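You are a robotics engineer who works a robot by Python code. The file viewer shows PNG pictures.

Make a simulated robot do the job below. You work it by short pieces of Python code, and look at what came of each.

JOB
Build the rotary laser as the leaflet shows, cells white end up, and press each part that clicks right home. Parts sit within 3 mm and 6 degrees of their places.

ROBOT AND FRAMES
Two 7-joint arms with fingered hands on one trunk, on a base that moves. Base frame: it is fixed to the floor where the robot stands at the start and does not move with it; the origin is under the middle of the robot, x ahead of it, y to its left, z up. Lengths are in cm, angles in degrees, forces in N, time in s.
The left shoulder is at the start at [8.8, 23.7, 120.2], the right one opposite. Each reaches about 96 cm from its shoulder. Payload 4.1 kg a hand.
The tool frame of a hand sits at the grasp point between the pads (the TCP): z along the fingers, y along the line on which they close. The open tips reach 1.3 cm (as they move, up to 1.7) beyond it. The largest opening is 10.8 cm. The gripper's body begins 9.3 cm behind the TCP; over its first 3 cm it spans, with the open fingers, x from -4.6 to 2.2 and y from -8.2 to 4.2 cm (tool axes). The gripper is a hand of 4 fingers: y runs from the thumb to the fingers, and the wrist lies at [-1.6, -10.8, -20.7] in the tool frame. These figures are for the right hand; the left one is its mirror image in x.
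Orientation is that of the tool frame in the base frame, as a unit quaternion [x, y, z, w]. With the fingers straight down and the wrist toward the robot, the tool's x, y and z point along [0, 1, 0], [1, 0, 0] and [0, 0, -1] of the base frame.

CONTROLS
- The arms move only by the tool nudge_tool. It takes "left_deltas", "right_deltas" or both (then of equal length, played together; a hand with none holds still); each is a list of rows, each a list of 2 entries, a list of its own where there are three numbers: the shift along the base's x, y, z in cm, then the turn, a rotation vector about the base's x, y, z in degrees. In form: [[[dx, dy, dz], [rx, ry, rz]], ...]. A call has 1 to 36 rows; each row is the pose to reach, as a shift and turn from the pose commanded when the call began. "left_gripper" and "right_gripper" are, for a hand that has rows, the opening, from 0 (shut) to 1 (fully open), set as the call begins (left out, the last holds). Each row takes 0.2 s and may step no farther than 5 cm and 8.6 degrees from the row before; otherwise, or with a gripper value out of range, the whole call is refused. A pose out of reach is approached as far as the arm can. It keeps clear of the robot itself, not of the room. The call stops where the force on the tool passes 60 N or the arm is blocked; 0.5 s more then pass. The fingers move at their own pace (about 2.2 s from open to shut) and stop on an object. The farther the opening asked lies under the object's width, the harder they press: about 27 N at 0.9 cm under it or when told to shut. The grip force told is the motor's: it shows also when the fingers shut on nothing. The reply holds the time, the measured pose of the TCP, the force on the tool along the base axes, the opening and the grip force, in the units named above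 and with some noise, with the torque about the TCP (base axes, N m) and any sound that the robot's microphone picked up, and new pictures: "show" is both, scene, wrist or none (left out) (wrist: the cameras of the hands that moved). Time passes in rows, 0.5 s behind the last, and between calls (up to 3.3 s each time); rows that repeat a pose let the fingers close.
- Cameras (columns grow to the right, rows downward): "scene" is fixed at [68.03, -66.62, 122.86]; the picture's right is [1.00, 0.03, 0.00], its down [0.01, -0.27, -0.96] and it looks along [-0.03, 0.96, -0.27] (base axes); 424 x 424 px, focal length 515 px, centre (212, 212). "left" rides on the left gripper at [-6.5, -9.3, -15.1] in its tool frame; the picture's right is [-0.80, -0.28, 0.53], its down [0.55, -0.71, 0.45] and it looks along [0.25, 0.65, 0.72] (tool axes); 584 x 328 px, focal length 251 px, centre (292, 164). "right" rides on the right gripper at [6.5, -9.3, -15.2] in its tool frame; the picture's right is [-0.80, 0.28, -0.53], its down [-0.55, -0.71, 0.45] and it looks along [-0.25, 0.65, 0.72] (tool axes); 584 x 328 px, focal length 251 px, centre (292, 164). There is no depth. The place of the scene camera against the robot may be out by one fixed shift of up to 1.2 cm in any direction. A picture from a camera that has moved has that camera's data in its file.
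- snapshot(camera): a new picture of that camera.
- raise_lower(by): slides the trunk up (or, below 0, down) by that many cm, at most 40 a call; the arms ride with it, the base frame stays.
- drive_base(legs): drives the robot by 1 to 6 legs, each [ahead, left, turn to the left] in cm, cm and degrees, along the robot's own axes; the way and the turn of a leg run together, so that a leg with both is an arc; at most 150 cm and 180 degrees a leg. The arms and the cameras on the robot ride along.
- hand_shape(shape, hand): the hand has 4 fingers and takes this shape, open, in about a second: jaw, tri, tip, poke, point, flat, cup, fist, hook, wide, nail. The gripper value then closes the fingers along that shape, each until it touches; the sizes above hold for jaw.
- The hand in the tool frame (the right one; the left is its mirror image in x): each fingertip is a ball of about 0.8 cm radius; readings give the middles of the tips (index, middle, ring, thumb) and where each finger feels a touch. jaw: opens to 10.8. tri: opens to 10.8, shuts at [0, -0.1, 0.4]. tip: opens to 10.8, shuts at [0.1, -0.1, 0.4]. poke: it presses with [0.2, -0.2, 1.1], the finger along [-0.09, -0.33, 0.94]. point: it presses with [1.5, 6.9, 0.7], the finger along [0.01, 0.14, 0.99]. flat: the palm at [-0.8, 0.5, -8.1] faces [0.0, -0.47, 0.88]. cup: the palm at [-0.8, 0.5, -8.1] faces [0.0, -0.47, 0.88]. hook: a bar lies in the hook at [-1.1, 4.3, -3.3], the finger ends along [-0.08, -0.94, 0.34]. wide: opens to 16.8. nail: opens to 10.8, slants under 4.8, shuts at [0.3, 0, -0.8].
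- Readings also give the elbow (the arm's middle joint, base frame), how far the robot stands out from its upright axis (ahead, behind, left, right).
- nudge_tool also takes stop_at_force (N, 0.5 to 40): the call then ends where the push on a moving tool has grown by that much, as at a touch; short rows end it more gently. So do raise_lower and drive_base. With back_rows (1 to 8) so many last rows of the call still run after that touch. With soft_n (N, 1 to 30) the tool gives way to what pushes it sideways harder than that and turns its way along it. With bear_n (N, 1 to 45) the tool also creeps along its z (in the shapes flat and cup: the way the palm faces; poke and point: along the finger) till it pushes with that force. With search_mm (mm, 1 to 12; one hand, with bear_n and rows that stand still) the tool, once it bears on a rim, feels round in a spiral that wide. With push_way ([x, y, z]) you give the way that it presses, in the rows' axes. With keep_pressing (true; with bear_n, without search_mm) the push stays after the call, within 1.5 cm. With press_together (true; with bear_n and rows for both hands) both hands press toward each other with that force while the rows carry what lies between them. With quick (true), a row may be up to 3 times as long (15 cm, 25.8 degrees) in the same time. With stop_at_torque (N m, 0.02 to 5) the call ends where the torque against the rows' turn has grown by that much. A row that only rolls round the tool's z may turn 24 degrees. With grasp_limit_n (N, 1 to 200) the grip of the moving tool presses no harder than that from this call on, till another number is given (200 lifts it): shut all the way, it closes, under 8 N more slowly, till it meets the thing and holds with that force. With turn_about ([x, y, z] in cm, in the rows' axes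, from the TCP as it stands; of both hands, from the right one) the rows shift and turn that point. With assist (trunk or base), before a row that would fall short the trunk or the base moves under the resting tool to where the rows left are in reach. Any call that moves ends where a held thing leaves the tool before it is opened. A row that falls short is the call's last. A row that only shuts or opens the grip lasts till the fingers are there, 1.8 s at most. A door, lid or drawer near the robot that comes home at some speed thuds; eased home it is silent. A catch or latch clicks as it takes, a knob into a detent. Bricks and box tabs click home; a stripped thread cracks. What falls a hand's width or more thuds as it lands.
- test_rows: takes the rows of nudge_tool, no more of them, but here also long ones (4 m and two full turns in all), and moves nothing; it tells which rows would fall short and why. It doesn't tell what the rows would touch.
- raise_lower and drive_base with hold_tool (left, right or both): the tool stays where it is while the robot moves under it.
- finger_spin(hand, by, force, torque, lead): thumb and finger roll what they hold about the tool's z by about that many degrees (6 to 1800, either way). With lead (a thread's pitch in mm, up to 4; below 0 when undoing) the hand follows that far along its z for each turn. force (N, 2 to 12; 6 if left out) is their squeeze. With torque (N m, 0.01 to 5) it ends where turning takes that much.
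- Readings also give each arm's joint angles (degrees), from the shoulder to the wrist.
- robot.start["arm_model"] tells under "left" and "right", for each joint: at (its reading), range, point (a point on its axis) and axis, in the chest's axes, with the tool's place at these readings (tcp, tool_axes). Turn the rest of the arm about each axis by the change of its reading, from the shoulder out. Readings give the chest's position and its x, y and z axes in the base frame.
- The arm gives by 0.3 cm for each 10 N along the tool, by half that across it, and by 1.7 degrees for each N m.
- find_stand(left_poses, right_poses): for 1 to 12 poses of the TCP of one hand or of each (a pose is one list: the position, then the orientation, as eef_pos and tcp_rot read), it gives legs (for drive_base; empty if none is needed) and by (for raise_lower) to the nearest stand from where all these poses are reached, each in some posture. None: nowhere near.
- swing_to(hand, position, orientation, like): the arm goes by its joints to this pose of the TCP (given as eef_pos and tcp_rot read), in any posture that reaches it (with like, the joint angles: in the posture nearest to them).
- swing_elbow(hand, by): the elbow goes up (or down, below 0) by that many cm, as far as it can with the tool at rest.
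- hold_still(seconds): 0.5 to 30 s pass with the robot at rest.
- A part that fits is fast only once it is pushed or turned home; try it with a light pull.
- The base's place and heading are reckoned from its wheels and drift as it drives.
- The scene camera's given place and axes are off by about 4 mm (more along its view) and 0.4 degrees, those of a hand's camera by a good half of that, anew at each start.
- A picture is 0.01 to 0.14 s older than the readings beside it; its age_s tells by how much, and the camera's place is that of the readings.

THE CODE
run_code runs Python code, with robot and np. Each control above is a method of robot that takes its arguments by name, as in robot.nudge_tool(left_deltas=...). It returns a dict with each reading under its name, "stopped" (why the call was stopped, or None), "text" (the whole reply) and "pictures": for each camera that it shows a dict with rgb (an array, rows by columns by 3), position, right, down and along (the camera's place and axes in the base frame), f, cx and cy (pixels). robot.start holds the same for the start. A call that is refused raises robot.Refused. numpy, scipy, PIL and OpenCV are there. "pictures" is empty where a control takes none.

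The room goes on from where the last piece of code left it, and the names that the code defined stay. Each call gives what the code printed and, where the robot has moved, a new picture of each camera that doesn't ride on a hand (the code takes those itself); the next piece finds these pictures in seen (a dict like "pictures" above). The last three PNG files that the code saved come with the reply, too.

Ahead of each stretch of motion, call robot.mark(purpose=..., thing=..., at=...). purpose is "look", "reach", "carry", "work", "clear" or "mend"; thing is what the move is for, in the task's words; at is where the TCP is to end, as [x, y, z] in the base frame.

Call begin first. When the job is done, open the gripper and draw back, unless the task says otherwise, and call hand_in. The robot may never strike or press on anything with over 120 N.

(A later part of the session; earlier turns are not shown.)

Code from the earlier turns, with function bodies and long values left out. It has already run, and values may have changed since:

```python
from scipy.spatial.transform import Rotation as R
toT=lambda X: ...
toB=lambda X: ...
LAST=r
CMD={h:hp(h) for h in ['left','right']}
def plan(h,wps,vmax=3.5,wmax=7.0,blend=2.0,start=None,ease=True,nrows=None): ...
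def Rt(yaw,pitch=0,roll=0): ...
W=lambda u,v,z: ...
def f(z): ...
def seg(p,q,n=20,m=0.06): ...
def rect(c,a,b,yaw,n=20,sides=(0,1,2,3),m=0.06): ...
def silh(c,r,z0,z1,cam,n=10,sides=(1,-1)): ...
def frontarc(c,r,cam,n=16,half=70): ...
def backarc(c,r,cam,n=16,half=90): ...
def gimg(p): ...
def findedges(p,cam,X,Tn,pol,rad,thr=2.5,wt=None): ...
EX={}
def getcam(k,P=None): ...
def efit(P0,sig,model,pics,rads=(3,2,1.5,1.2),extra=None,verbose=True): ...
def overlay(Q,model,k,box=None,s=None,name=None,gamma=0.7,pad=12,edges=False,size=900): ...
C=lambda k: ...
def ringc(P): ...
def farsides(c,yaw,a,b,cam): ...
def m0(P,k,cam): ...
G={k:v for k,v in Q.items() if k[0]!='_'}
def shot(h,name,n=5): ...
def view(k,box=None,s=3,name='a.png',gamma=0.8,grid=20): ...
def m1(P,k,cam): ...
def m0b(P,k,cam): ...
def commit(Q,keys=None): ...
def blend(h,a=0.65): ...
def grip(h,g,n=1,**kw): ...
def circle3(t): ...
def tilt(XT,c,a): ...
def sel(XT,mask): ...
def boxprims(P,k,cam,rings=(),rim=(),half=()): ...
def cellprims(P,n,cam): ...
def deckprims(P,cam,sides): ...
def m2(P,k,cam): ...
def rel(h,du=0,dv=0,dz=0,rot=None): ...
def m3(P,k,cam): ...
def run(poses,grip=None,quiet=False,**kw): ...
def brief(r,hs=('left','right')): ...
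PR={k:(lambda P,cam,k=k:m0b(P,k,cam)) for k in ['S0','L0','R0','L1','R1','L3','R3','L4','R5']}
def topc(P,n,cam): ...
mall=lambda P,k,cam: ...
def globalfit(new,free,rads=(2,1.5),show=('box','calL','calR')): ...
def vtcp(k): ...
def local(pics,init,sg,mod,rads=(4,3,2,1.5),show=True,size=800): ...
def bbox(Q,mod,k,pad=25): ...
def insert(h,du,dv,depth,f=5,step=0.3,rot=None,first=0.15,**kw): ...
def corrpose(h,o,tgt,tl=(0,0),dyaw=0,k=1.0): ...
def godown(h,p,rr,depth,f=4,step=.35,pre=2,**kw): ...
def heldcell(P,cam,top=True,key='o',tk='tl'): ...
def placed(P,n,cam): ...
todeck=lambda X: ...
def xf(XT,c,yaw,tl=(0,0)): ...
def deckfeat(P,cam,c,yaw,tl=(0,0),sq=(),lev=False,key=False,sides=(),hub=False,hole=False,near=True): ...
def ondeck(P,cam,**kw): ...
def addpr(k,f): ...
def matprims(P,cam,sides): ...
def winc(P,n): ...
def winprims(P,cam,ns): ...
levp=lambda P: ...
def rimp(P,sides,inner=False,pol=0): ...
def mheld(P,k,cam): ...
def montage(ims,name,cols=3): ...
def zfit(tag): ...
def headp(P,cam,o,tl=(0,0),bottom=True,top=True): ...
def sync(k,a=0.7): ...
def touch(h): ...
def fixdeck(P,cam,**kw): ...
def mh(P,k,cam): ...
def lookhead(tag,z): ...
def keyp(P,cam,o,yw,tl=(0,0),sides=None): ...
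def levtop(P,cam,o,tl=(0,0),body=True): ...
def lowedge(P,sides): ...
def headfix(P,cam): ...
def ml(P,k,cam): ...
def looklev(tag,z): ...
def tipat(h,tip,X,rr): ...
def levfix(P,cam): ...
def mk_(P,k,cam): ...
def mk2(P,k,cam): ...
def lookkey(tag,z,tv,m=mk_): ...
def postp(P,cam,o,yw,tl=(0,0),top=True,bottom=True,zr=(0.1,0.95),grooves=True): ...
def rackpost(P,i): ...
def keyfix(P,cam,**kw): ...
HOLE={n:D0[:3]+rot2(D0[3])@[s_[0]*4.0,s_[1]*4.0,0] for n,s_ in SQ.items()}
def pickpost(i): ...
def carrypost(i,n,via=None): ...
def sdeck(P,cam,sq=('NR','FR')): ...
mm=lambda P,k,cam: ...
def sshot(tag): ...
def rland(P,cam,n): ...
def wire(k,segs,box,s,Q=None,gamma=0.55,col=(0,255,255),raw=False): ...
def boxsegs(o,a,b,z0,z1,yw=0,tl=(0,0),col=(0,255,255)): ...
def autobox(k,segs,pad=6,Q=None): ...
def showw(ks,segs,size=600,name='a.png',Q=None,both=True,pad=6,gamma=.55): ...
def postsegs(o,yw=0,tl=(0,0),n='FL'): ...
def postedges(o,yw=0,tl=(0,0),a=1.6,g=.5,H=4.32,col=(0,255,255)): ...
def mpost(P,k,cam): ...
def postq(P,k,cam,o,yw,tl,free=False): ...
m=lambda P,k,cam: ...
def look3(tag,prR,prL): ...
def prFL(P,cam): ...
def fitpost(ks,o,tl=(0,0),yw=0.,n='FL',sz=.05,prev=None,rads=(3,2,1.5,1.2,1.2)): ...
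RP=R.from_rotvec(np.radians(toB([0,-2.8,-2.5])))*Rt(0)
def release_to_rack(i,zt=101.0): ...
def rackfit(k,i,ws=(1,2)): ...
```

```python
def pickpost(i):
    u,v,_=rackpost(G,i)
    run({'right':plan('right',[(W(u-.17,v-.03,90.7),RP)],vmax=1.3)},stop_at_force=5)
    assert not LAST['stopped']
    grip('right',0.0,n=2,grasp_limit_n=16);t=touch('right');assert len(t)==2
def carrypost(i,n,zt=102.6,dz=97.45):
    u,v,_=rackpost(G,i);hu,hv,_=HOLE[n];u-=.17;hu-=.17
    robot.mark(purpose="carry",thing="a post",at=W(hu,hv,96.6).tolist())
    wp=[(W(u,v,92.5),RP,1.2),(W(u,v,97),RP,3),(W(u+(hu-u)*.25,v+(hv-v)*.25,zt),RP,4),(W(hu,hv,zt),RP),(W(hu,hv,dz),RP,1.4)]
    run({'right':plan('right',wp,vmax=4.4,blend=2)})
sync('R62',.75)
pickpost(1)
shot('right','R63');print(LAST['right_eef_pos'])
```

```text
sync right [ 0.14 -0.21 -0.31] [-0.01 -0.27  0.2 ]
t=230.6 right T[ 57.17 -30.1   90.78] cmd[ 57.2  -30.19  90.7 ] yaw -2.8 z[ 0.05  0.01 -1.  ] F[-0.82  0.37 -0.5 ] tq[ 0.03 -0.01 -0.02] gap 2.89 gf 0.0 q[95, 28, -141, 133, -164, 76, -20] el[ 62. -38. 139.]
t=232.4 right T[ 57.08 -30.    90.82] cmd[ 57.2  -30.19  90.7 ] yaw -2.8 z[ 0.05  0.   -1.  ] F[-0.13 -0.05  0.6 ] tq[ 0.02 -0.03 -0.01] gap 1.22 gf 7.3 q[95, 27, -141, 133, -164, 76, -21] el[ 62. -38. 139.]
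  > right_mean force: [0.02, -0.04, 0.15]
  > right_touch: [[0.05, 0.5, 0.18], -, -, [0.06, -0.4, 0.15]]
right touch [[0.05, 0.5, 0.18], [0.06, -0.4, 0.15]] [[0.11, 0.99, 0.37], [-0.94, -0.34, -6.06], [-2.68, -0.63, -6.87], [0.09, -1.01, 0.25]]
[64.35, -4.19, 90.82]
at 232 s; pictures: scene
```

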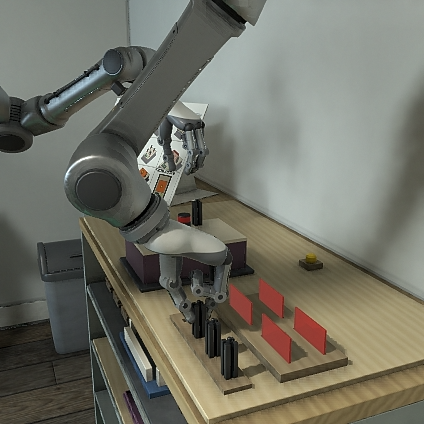

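```python
carrypost(1,'NL')
shot('right','R64');shot('left','L64');sshot('64')
view('R64',(100,60,400,328),3,'a.png');view('L64',None,3,'b.png')
```

```text
t=236.8 right T[60.16 -0.34 97.37] cmd[60.17 -0.6  97.45] yaw -2.8 z[ 0.05  0.   -1.  ] F[-0.03  0.67 -0.3 ] tq[-0.03 -0.01  0.05] gap 0.82 gf 7.4 q[102, 7, -108, 105, -127, 77, -45] el[ 61. -22. 141.]
  > right_touch: [[0.07, 0.53, 0.33], -, -, [0.12, -0.41, 0.29]]
at 237 s; pictures: scene, a.png, b.png
```

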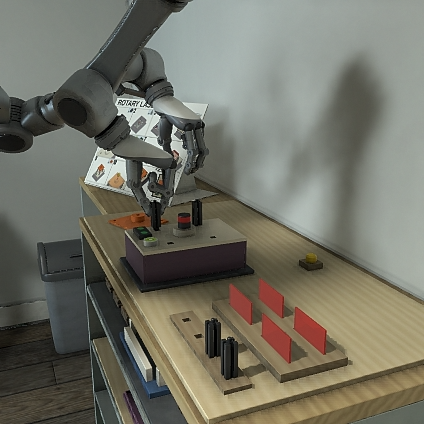

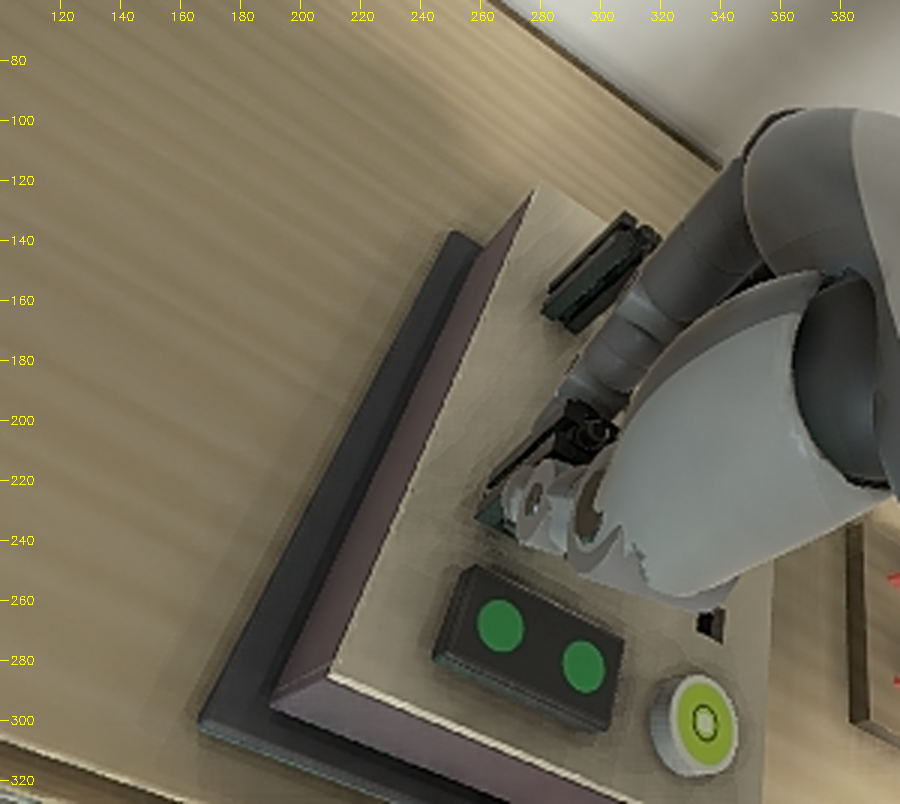

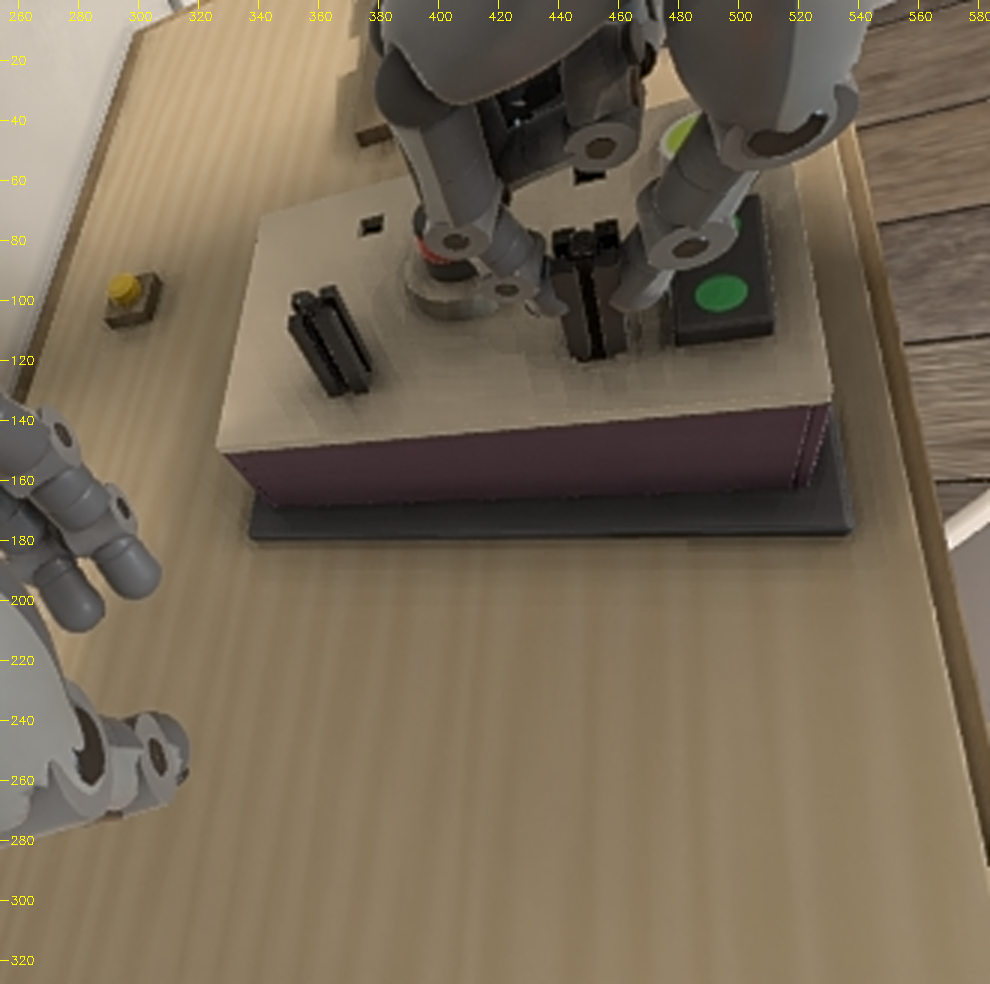

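```python
def postL(P,cam,o,yw,tl,zt=.42):
    a,g,d,H=P['pg'];h=a/2;L=[]
    def vert(x,y,z0,z1,side,n=9,nm='pv'):
        p,q=[x,y,z0*H],[x,y,z1*H];L.append((nm,xf(seg(p,q,n,0) if side<0 else seg(q,p,n,0),o,yw,tl),-1))
    vert(h,h,.04,zt,1);vert(-h,h,.04,zt,-1);vert(g/2,h,.08,.9,1,12,'g1');vert(-g/2,h,.08,.9,-1,12,'g2')
    X,Tn=rect([0,0,0],a,a,0,10,(1,),m=.07);kp=[0,1,2,7,8,9];L.append(('pb',xf((X[kp],Tn[kp]),o,yw,tl),-1))
    X,Tn=rect([0,0,H],a,a,0,10,(3,),m=.07);kp=[0,1,2,7,8,9];L.append(('pt',xf((X[kp],Tn[kp]),o,yw,tl),-1))
    X,Tn=rect([0,0,H],a,a,0,10,(0,2),m=.07);kp=[0,1,2,17,18,19];L.append(('pt',xf((X[kp],Tn[kp]),o,yw,tl),-1))
    return L
def mpost(P,k,cam):
    if k[0]=='L' and abs(toT(cam['position'])[0]-P['o'][0])<3: return postL(P,cam,P['o'],P['yw'],P['tl'])
    return postq(P,k,cam,P['o'],P['yw'],P['tl'])
PR['R64']=lambda P,cam:fixdeck(P,cam,sq=('NR',))+lowedge(P,(1,2))+levfix(P,cam)+keyfix(P,cam)+postq(P,'R',cam,HOLE['FL'],0,(0,0),True)
PR['L64']=lambda P,cam:fixdeck(P,cam,sq=('FR',),sides=(0,))+lowedge(P,(1,))+keyfix(P,cam)+postq(P,'L',cam,HOLE['FL'],0,(0,0),True)
Q=fitpost(['R64','L64','S64'],[60.34,-.4,94.05],n='NL',prev={'L':'L59','R':'R59'},sz=.12)
montage([overlay(G,lambda P,k,cam:PR[k](P,cam),k,size=900) for k in ['R64','L64']],'b.png')
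```

```text
vTCP [60.18 -0.41 97.28] [ 0.17 -2.78 -2.65]
from hand [60.36 -0.41 93.95]
edges 105 median |res| px 0.28
   o [60.23 -0.35 93.97] +- [0.02 0.03 0.04]
   yw -0.09 +- 0.97
   tl [0.13 0.3 ] +- [0.47 0.64]
plug tip [60.23 -0.36 93.42] to hole [ 0.11 -0.25 -0.18]
at 237 s; pictures: a.png, b.png
```

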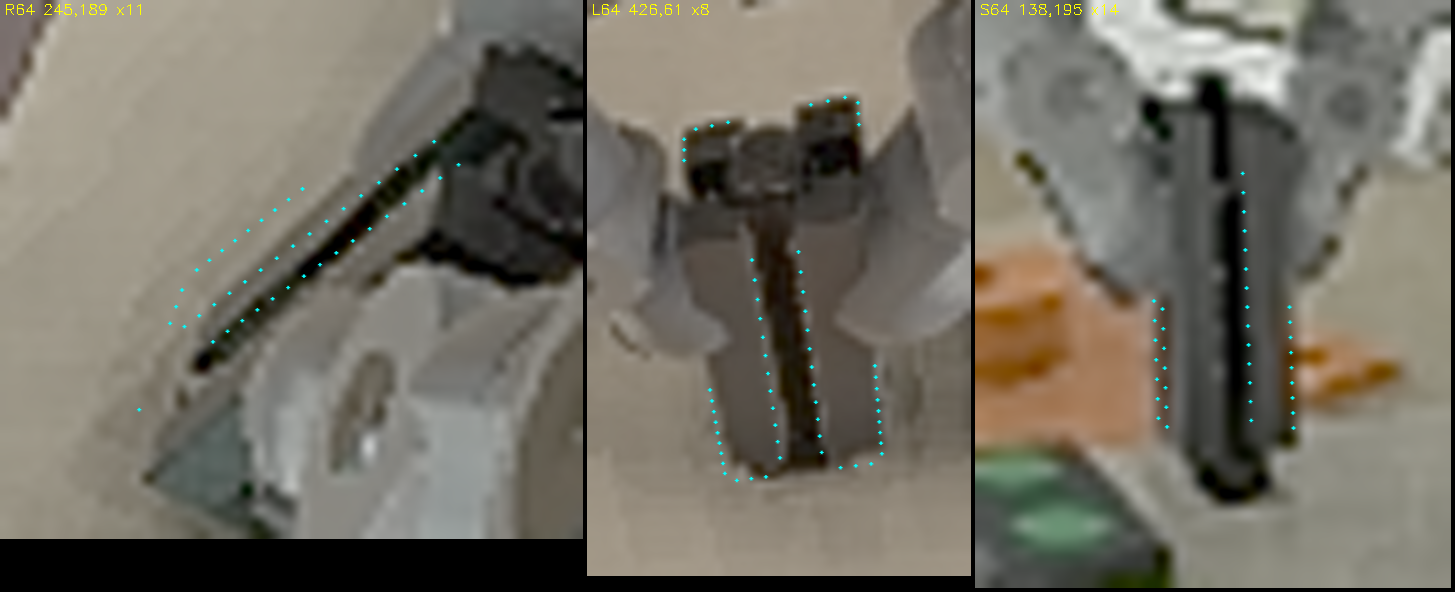

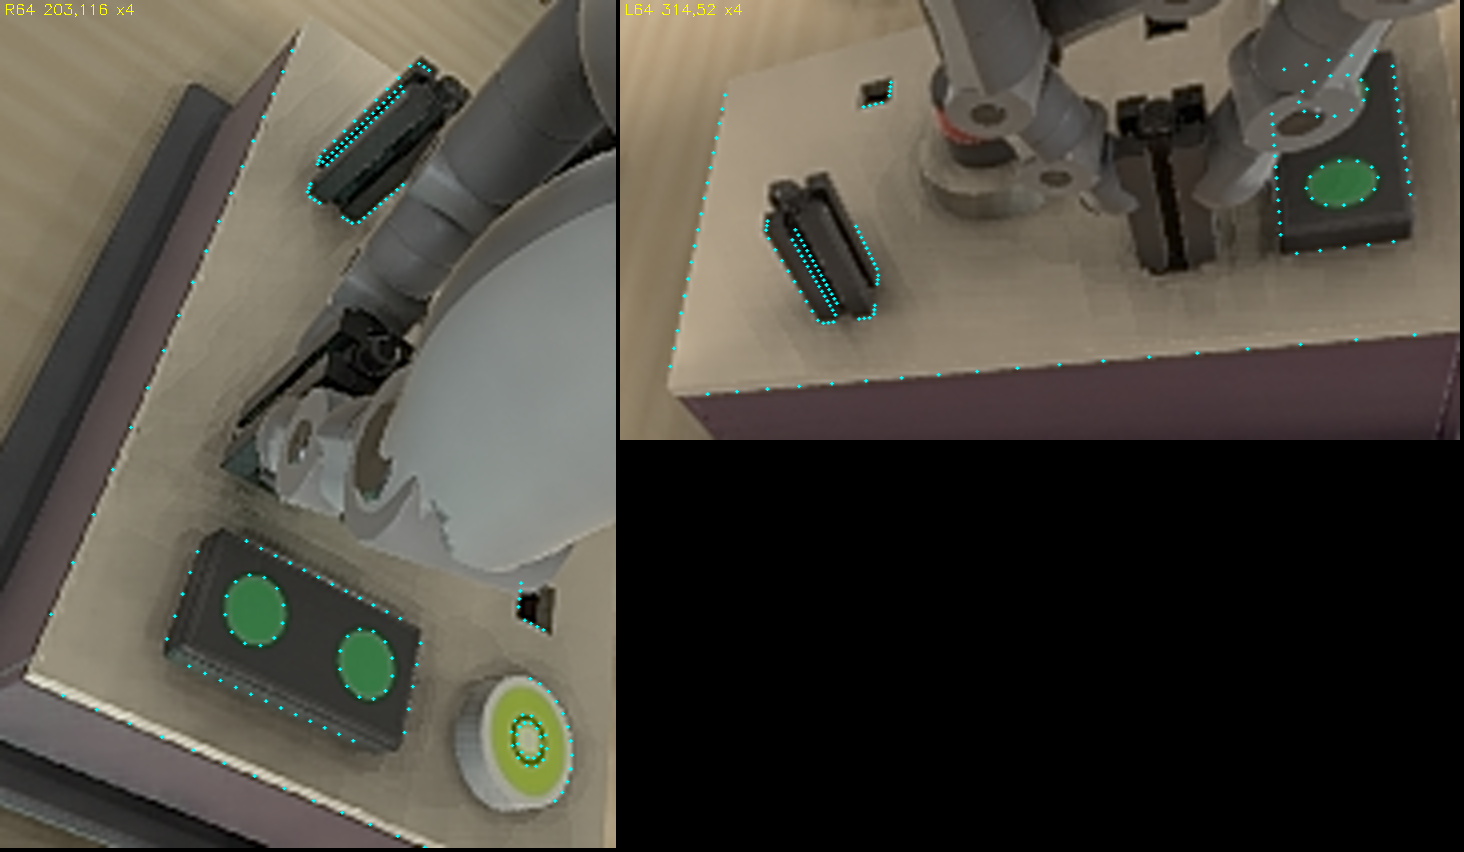

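```python
def fitp2(ks,o,tl,yw,n,so=(.2,.2,.1),st=4.,rads=(3,2,1.5,1.2,1.2)):
    Q=efit({**G,'o':np.array(o,float),'yw':yw,'tl':np.array(tl,float)},{'o':list(so),'yw':2.5,'tl':[st,st]},mpost,ks,rads=rads)
    tip=xf((np.array([[0,0,-.55]]),np.eye(3)[:1]),Q['o'],Q['yw'],Q['tl'])[0][0];print('plug tip',tip,'to hole',HOLE[n]-tip)
    montage([overlay(Q,mpost,k,size=600,gamma=.5) for k in ks],'a.png');Q['tip']=tip
    return Q
Q=fitp2(['R64','L64','S64'],[60.22,-.7,93.85],(0,5),-1.,'NL')
```

```text
edges 120 median |res| px 0.18
   o [60.17 -0.6  93.94] +- [0.02 0.02 0.04]
   yw -3.07 +- 0.76
   tl [1.32 3.74] +- [0.39 0.51]
plug tip [60.16 -0.63 93.39] to hole [ 0.18  0.03 -0.15]
at 237 s; pictures: a.png
```

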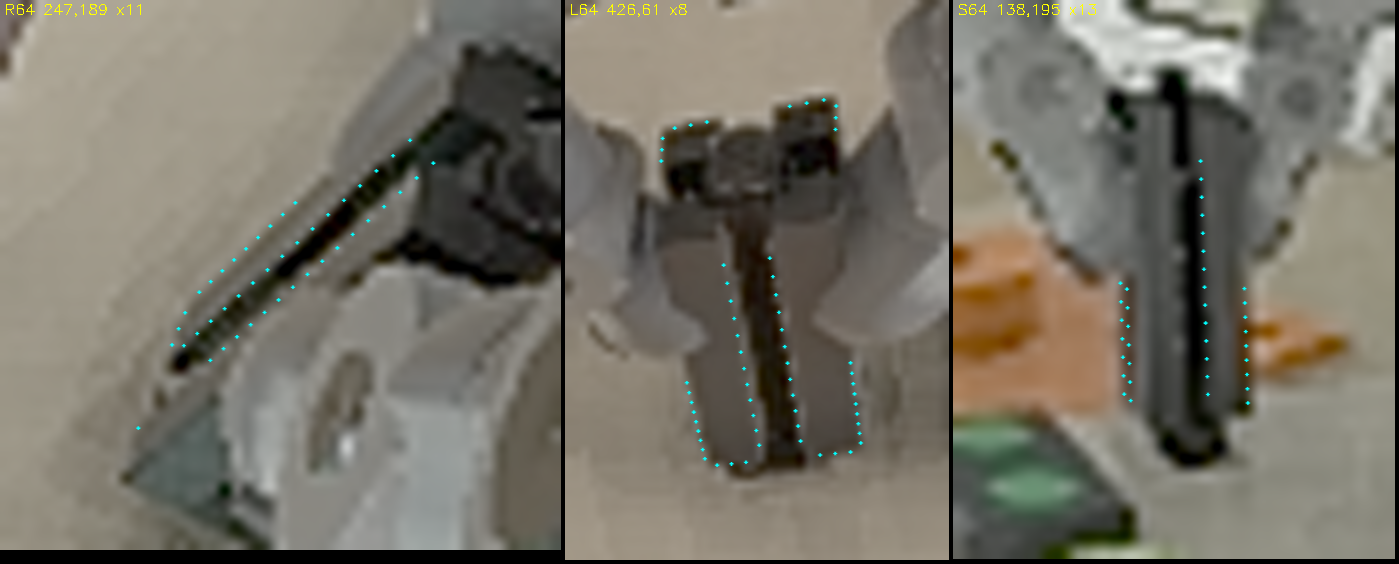

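```python
sync('R64',1.0)
p,rr=corrpose('right',Q['tip'],[60.34,-.6,93.45],tl=(1.0,3.7),dyaw=2.6)
run({'right':plan('right',[(p,rr)],ease=False,nrows=2)},stop_at_force=4)
x,r0=vtcp('R64');INH=r0.inv().apply(toB(Q['o'])-x)
ks=look3('65',PR['R64'],PR['L64'])
Q=fitpost(ks,[60.34,-.6,94.0],n='NL',prev={'L':'L64','R':'R64'},sz=.06)
```

```text
sync right [ 0.01  0.19 -0.17] [ 0.17  0.02 -0.14]
t=237.7 right T[60.21 -0.59 97.53] cmd[60.29 -0.63 97.34] yaw -0.4 z[ 0.06  0.07 -1.  ] F[-0.35 -1.27 -0.4 ] tq[-0.   -0.03  0.05] gap 0.82 gf 7.4 q[103, 9, -109, 109, -131, 74, -42] el[ 60. -23. 141.]
  > right_touch: [[0.07, 0.48, 0.33], -, -, [0.13, -0.37, 0.22]]
vTCP [60.22 -0.71 97.38] [ 3.79 -3.48 -0.18]
from hand [60.26 -0.68 94.05]
edges 134 median |res| px 0.18
   o [60.28 -0.71 94.08] +- [0.02 0.02 0.03]
   yw 0.19 +- 0.75
   tl [0.09 0.75] +- [0.37 0.47]
plug tip [60.28 -0.72 93.53] to hole [ 0.06  0.11 -0.29]
at 238 s; pictures: scene, a.png
```

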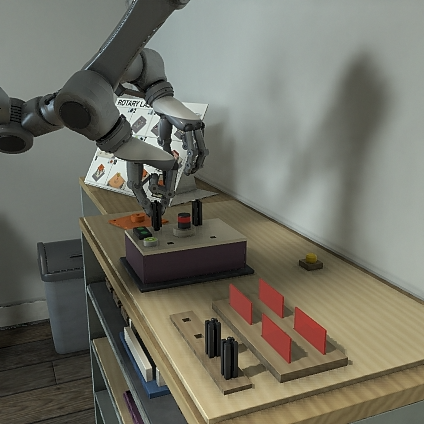

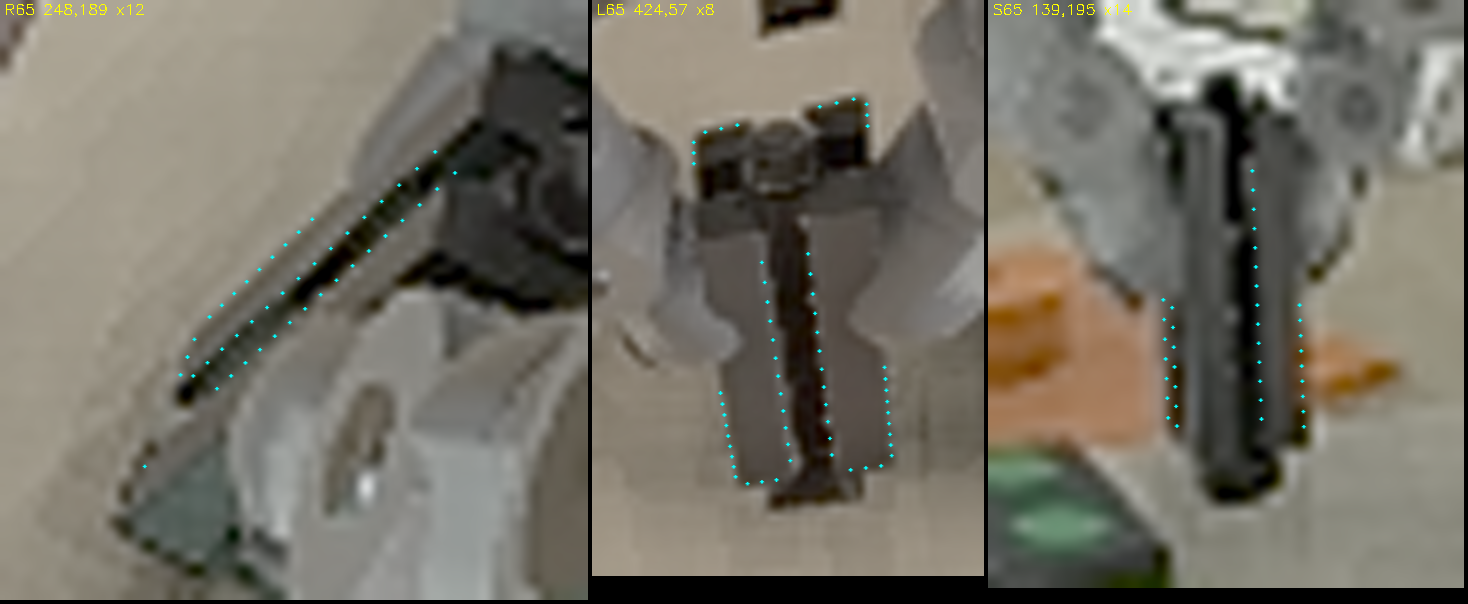

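```python
robot.mark(purpose="work",thing="a post",at=W(60.28,-.6,96.5).tolist())
r=insert('right',.06,.10,1.08,f=10,step=.25,first=.08)
```

```text
t=239.2 right T[60.33 -0.7  96.74] cmd[60.35 -0.53 96.26] yaw -0.3 z[ 0.06  0.07 -1.  ] F[-0.16  0.62  3.2 ] tq[ 0.02 -0.04  0.  ] gap 0.99 gf 15.0 q[102, 8, -109, 108, -132, 74, -42] el[ 61. -23. 141.]
  > right_touch: [[0.12, 0.56, 0.27], -, -, [0.14, -0.45, 0.19]]
  > heard: snap
at 239 s; pictures: scene
```

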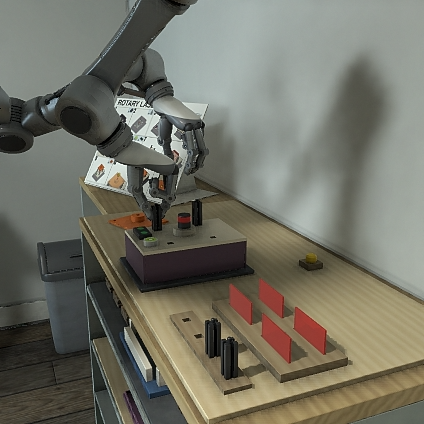

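```python
ks=look3('66',PR['R64'],PR['L64'])
Q=fitpost(ks,[60.34,-.6,93.3],n='NL',prev={'L':'L64','R':'R64'},sz=.3)
```

```text
vTCP [60.3  -0.65 96.55] [ 3.7  -3.47 -0.25]
from hand [60.34 -0.63 93.22]
edges 128 median |res| px 0.18
   o [60.37 -0.61 93.31] +- [0.02 0.02 0.04]
   yw -0.03 +- 0.72
   tl [ 0.12 -0.12] +- [0.38 0.44]
plug tip [60.37 -0.61 92.76] to hole [-0.03  0.01  0.48]
at 239 s; pictures: a.png
```

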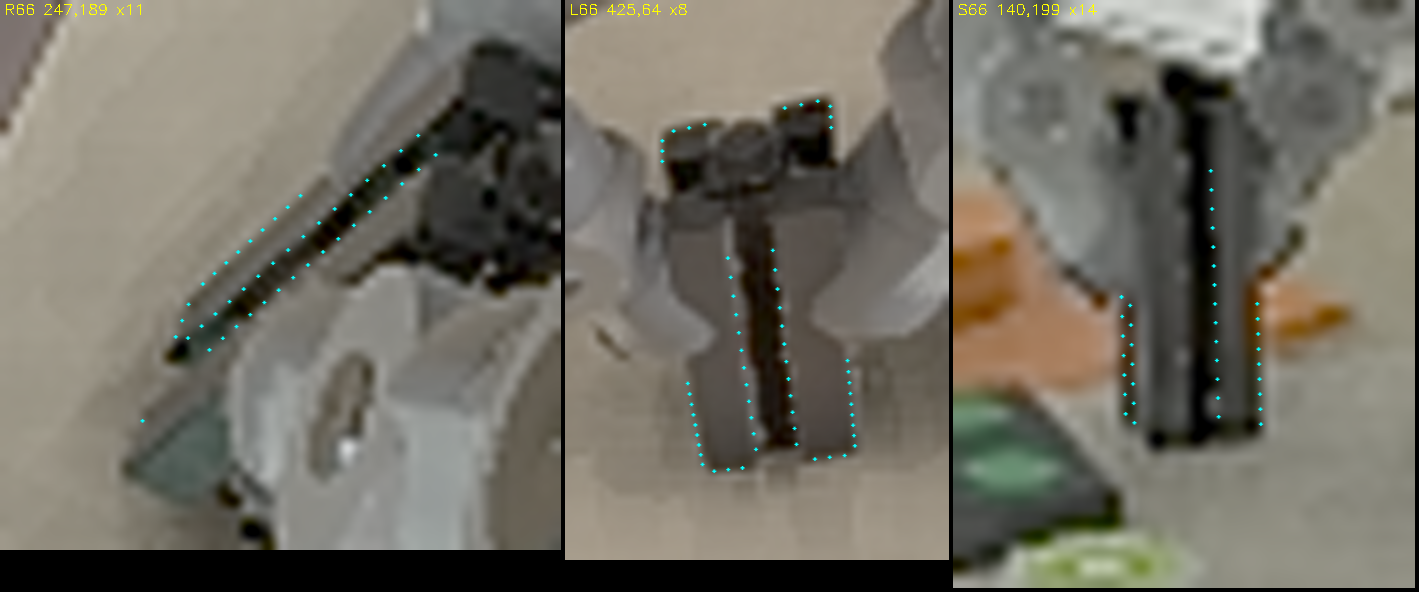

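```python
r=run({'right':[rel('right',0,0,.15),rel('right',0,0,.3),rel('right',0,0,.42)]})
```

```text
t=240.3 right T[60.22 -0.53 97.02] cmd[60.35 -0.53 96.68] yaw -0.3 z[ 0.06  0.07 -1.  ] F[-0.32  1.24 -0.5 ] tq[0.   0.   0.01] gap 0.75 gf 7.0 q[102, 8, -109, 108, -132, 74, -42] el[ 60. -23. 141.]
  > right_touch: [[-0.01, 0.81, 0.29], -, -, [0.01, -0.82, 0.35]]
at 240 s; pictures: scene
```

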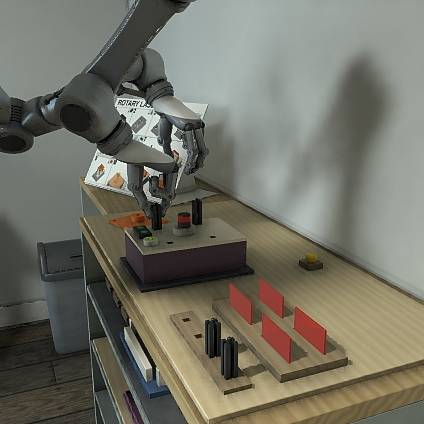

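```python
ks=look3('67',PR['R64'],PR['L64'])
Q=fitpost(ks,[60.34,-.6,93.3],n='NL',prev={'L':'L64','R':'R64'},sz=.3)
b=(425,60,475,130)
montage([wire(k,boxsegs(HOLE['NL'],1.56,1.56,0,4.39),b,9) for k in ['L66','L67']]+[wire(k,boxsegs(HOLE['NL'],1.56,1.56,0,4.39),(128,195,160,238),14) for k in ['S66','S67']],'b.png',4)
print(LAST['right_fingertips'])
```

```text
vTCP [60.28 -0.61 96.84] [ 3.85 -3.51 -0.22]
from hand [60.33 -0.58 93.5 ]
edges 137 median |res| px 0.18
   o [60.37 -0.6  93.41] +- [0.02 0.02 0.03]
   yw 0.21 +- 0.74
   tl [-0.23 -0.63] +- [0.4  0.48]
plug tip [60.38 -0.6  92.86] to hole [-0.04 -0.    0.38]
[[0.1, 0.98, 0.41], [-0.93, -0.18, -6.42], [-2.85, -0.4, -7.15], [0.08, -1.11, 0.35]]
at 240 s; pictures: a.png, b.png
```

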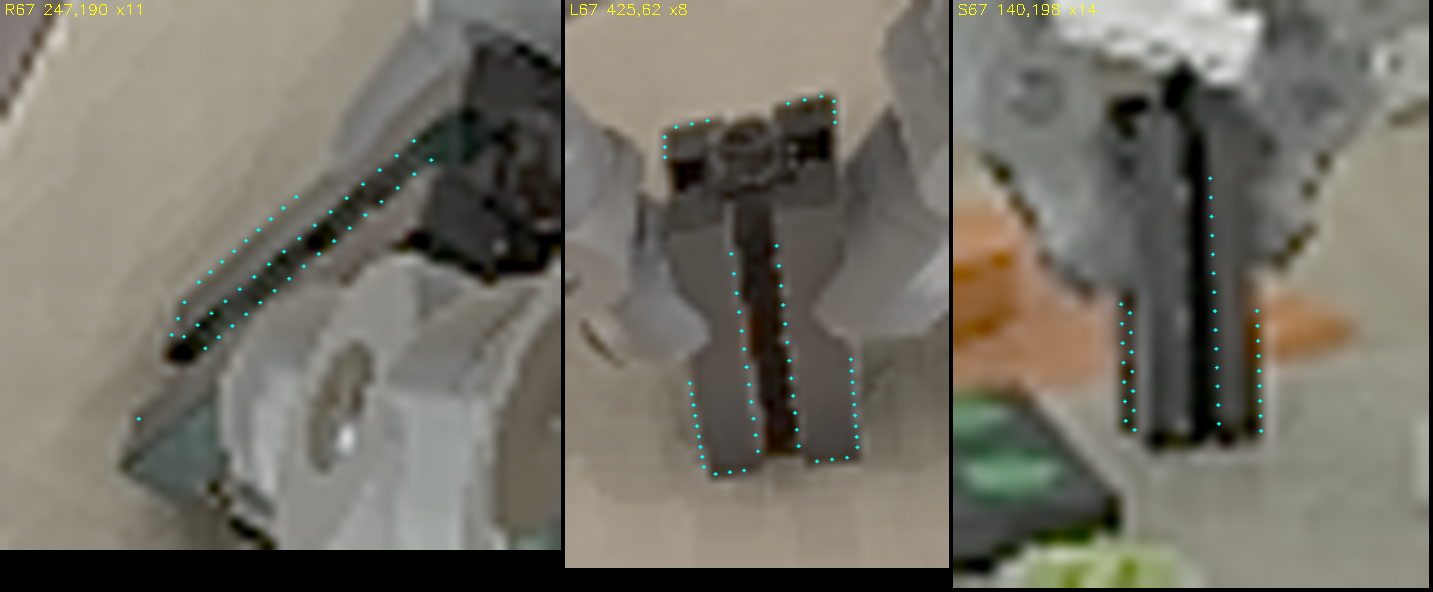

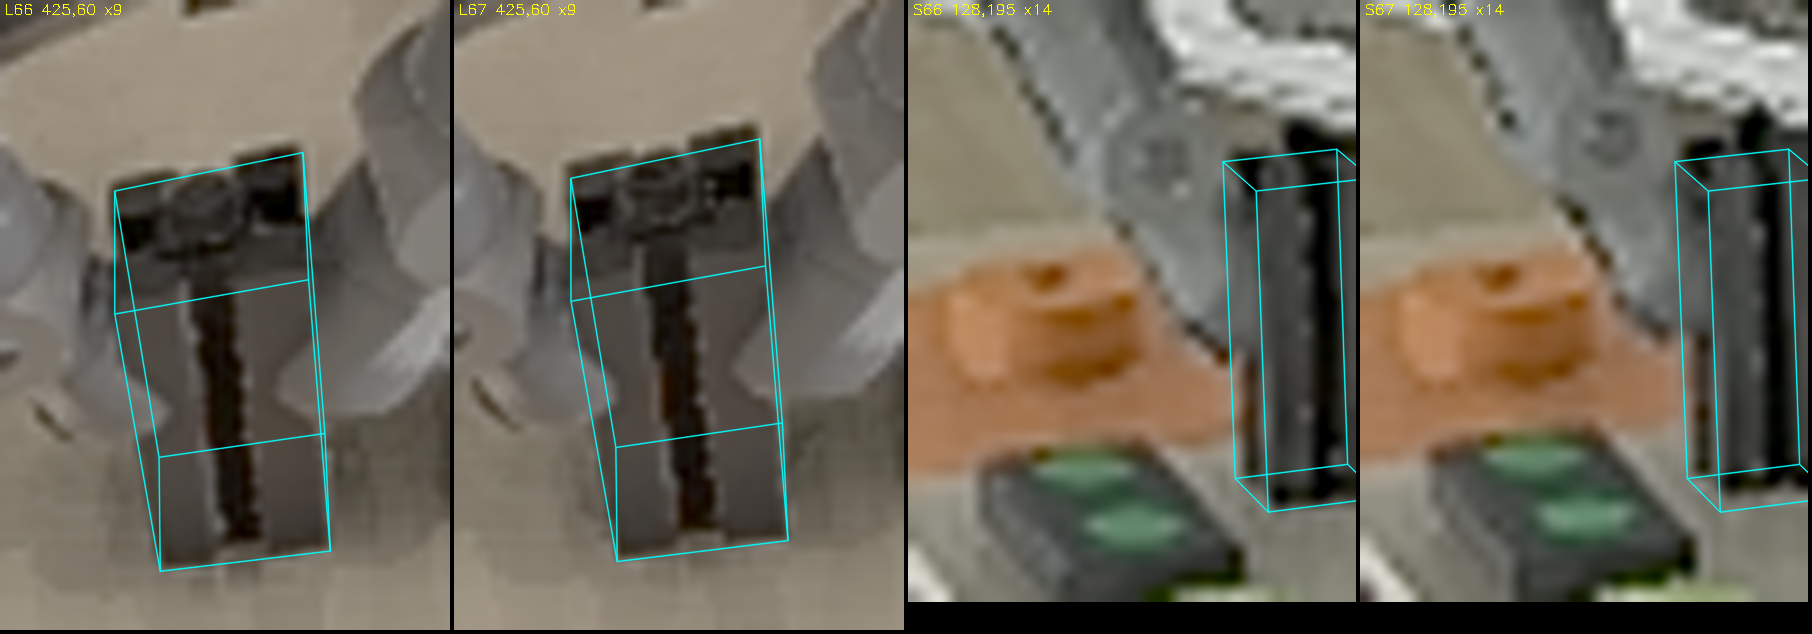

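```python
r=run({'right':[rel('right',0,0,.08)]+[rel('right',0,0,.16)]*3})
```

```text
t=241.6 right T[60.31 -0.62 97.07] cmd[60.35 -0.53 96.84] yaw -0.3 z[ 0.06  0.07 -1.  ] F[ 0.   0.  -1.8] tq[ 0.01  0.02 -0.06] gap 0.92 gf 15.9 q[102, 8, -109, 109, -132, 74, -42] el[ 60. -23. 141.]
  > right_mean force: [-0.29, 0.2, -2.5]
  > right_touch: [[0.12, 0.83, 0.32], -, -, [0.13, -0.82, 0.16]]
at 242 s; pictures: scene
```

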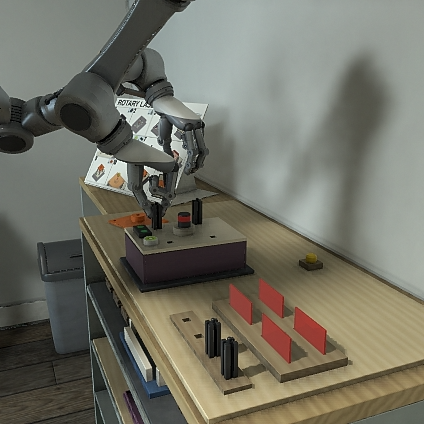

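```python
RP=R.from_rotvec(np.radians(toB([0,-3.2,-.8])))*Rt(0)
release_to_rack(2,101.3)
shot('right','R68');Q=rackfit('R68',2)
```

```text
t=243.5 right T[60.22 -0.48 97.17] cmd[60.35 -0.53 96.84] yaw -0.3 z[ 0.06  0.07 -1.  ] F[-0.35 -0.28  0.  ] tq[ 0.04  0.02 -0.03] gap 3.11 gf 0.1 q[102, 8, -109, 109, -132, 74, -42] el[ 60. -23. 141.]
  > right_mean force: [-0.29, 0.36, -1.02]
t=247.5 right T[ 56.96 -35.27  94.51] cmd[ 57.2  -35.17  94.3 ] yaw -0.7 z[ 0.06  0.   -1.  ] F[-0.13 -1.04  0.3 ] tq[ 0.02  0.01 -0.01] gap 3.11 gf 0.1 q[64, 70, -97, 140, -164, 72, -75] el[ 46. -65. 133.]
edges 105 median |res| px 0.08
   o [ 57.37 -35.15  87.32] +- [0.03 0.02 0.02]
   exR68 [ 0.05 -0.06 -0.07  0.06 -0.02 -0.05] +- [0.05 0.05 0.05 0.1  0.1  0.1 ]
vTCP [ 57.06 -35.3   94.47] post-TCP [ 0.3   0.16 -7.15]
at 247 s; pictures: scene, a.png
```

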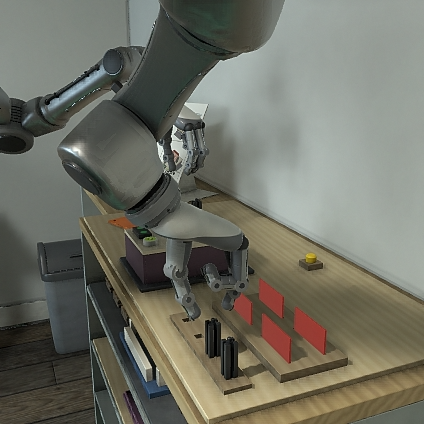

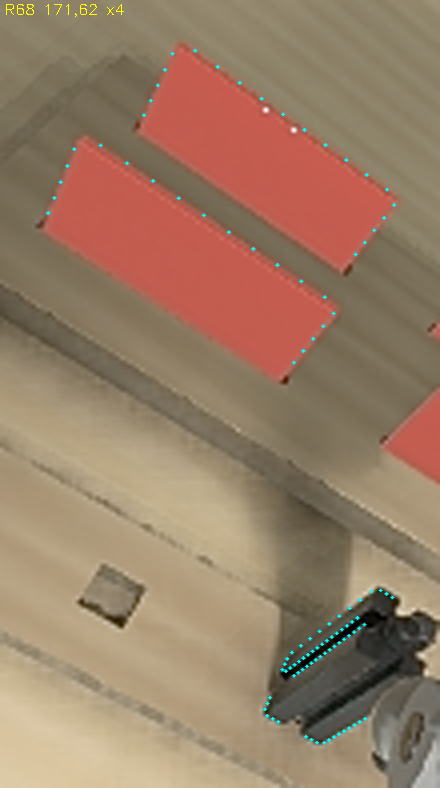

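```python
def pickrel(du,dv,dz):
    run({'right':plan('right',[rel('right',du,dv,dz)],vmax=1.3)},stop_at_force=5)
    assert not LAST['stopped']
    grip('right',0.0,n=2,grasp_limit_n=16);t=touch('right');assert len(t)==2
def carrypost(n,zt=102.6,dz=97.5):
    c,cr=CMD['right'];u,v,_=toT(c);hu,hv,_=HOLE[n];hu-=.19;hv-=.08
    robot.mark(purpose="carry",thing="a post",at=W(hu,hv,96.6).tolist())
    wp=[(W(u,v,92.5),cr,1.2),(W(u,v,97),RP,3),(W(u+(hu-u)*.25,v+(hv-v)*.25,zt),RP,4),(W(hu,hv,zt),RP),(W(hu,hv,dz),RP,1.4)]
    run({'right':plan('right',wp,vmax=4.4,blend=2)})
sync('R68',1.0)
pickrel(.11,-.03,-3.77)
carrypost('FR',zt=101.5)
shot('right','R69');shot('left','L69');sshot('69')
view('R69',(100,60,400,328),3,'a.png');view('L69',None,3,'b.png')
```

```text
sync right [-0.14 -0.13  0.17] [-0.1  -0.15  0.16]
t=249.8 right T[ 57.18 -35.07  90.59] cmd[ 57.17 -35.33  90.7 ] yaw -0.7 z[ 0.06  0.   -1.  ] F[0.47 0.56 0.5 ] tq[0.   0.05 0.  ] gap 3.11 gf 0.1 q[19, 65, -49, 134, -164, 72, -108] el[ 33. -67. 118.]
t=251.7 right T[ 57.18 -35.07  90.6 ] cmd[ 57.17 -35.33  90.7 ] yaw -0.7 z[ 0.06  0.   -1.  ] F[0.66 0.25 0.3 ] tq[ 0.02 -0.03  0.01] gap 1.19 gf 16.0 q[19, 65, -49, 134, -164, 72, -108] el[ 33. -67. 118.]
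  > right_mean force: [0.18, -0.29, 0.16]
  > right_touch: [[0.12, 0.53, 0.25], -, -, [0.07, -0.45, 0.17]]
right touch [[0.12, 0.53, 0.25], [0.07, -0.45, 0.17]] [[0.17, 0.95, 0.34], [-0.82, -0.34, -5.77], [-2.72, -0.69, -6.69], [0.07, -1.04, 0.07]]
t=255.9 right T[68.23 -8.8  97.52] cmd[68.15 -8.68 97.5 ] yaw -0.7 z[ 0.06  0.   -1.  ] F[ 0.71  0.12 -0.1 ] tq[-0.01  0.   -0.03] gap 0.91 gf 6.9 q[64, 29, -71, 111, -152, 92, -91] el[ 58. -44. 122.]
  > right_touch: [[0.69, 0.81, 0.33], -, -, [0.16, -0.57, 0.17]]
at 256 s; pictures: scene, a.png, b.png
```

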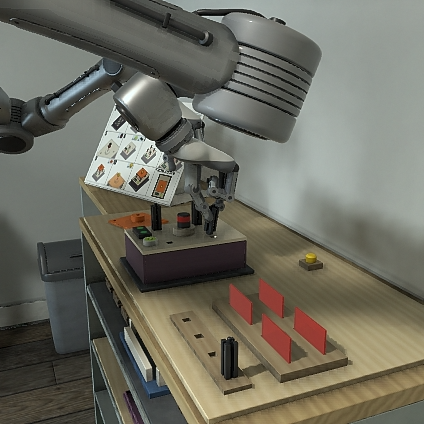

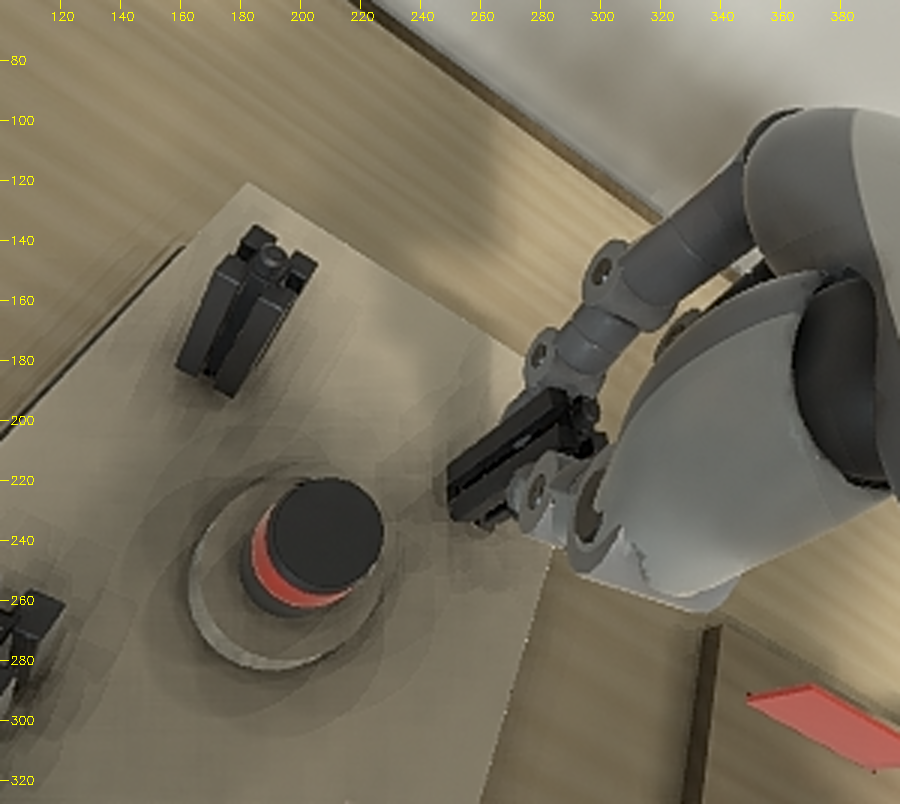

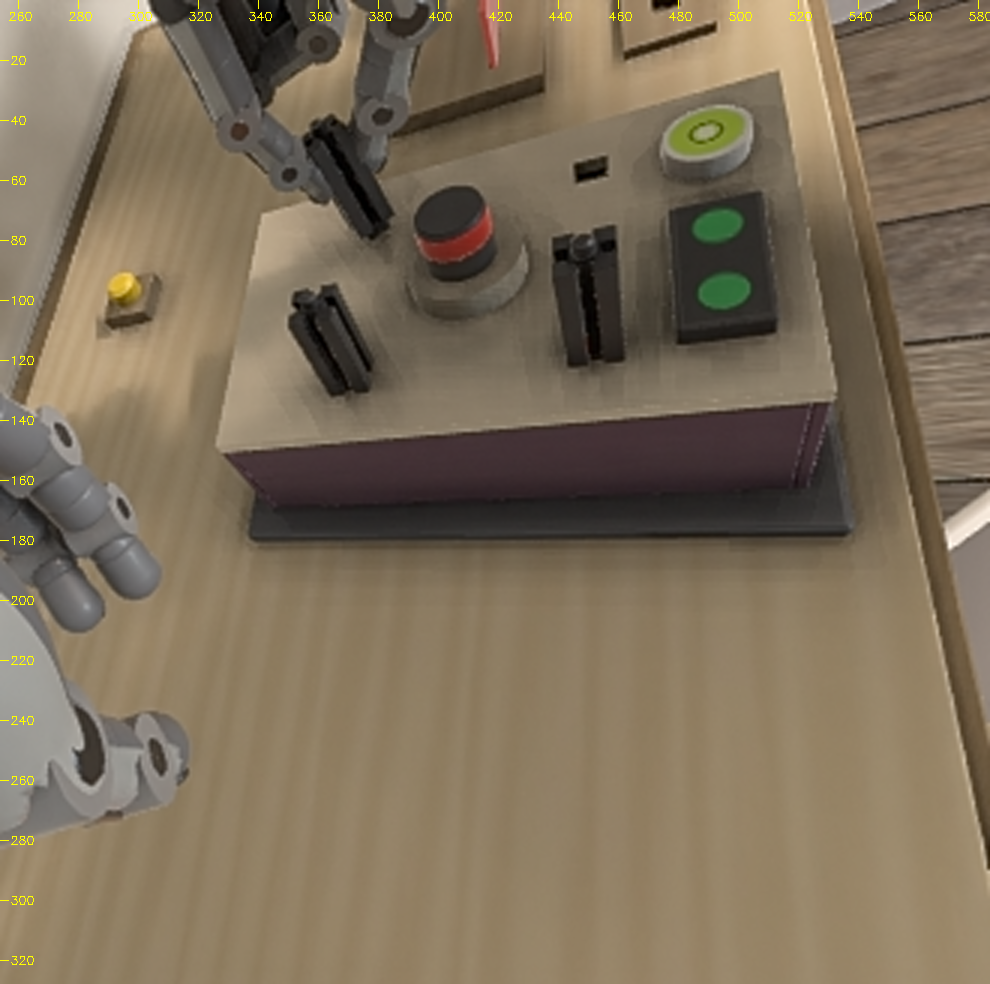

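```python
print(LAST['right_fingertips'],LAST['right_touch'])
def fixpost(P,cam,n,zt=.9):
    """outline of a seated post, from any side"""
    L=postp({**P,'pd':[P['pg'][0],.5,P['pg'][3]]},cam,HOLE[n],0,zr=(.05,zt));return L
PR['R69']=lambda P,cam:fixdeck(P,cam,sides=(3,))+fixpost(P,cam,'FL')+headfix(P,cam)+[('de',seg([73.84,-4,93.24],[73.84,1.5,93.24],10),0)]
PR['L69']=lambda P,cam:fixdeck(P,cam,sq=('NR',),sides=(0,))+lowedge(P,(1,))+keyfix(P,cam)+levfix(P,cam)+fixpost(P,cam,'FL')+fixpost(P,cam,'NL')+headfix(P,cam)
def camfit(ks,prevL=None,show='b.png'):
    P0=dict(G);s_={}
    for k in ks:
        if k[0]!='S':P0['ex'+k]=EX[prevL].copy() if (k[0]=='L' and prevL) else np.zeros(6);s_['ex'+k]=[.1]*3+[.12]*3
    kk=[k for k in ks if k[0]!='S'];mm=lambda P,k,cam:PR[k](P,cam)
    Q=efit(P0,s_,mm,kk,rads=(4,3,2,1.5));commit(Q,['ex'+k for k in kk])
    for k in kk:
        x,rr=vtcp(k);print(k,'vTCP',toT(x),toT(np.degrees((rr*Rt(0).inv()).as_rotvec())))
    if show:montage([overlay(Q,mm,k,size=850) for k in kk],show)
camfit(['R69','L69'],'L67')
showw(['R69','L69','S69'],postsegs([68.4,-8.45,94.2],22,(3,0),'FR'))
```

```text
[[0.8, 0.89, 0.29], [-0.82, -0.17, -6.44], [-2.74, -0.42, -7.08], [0.06, -0.79, 0.17]] [[0.69, 0.81, 0.33], None, None, [0.16, -0.57, 0.17]]
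edges 348 median |res| px 0.25
   exR69 [-0.05  0.06  0.07 -0.05 -0.07 -0.07] +- [0.04 0.04 0.03 0.1  0.1  0.1 ]
   exL69 [ 0.06  0.06 -0.04  0.01 -0.06 -0.06] +- [0.04 0.05 0.03 0.09 0.08 0.07]
R69 vTCP [68.37 -8.8  97.36] [-0.   -3.28 -0.71]
L69 vTCP [ 69.96  13.12 102.07] [ -0.19  -0.25 -55.07]
at 256 s; pictures: b.png, a.png
```

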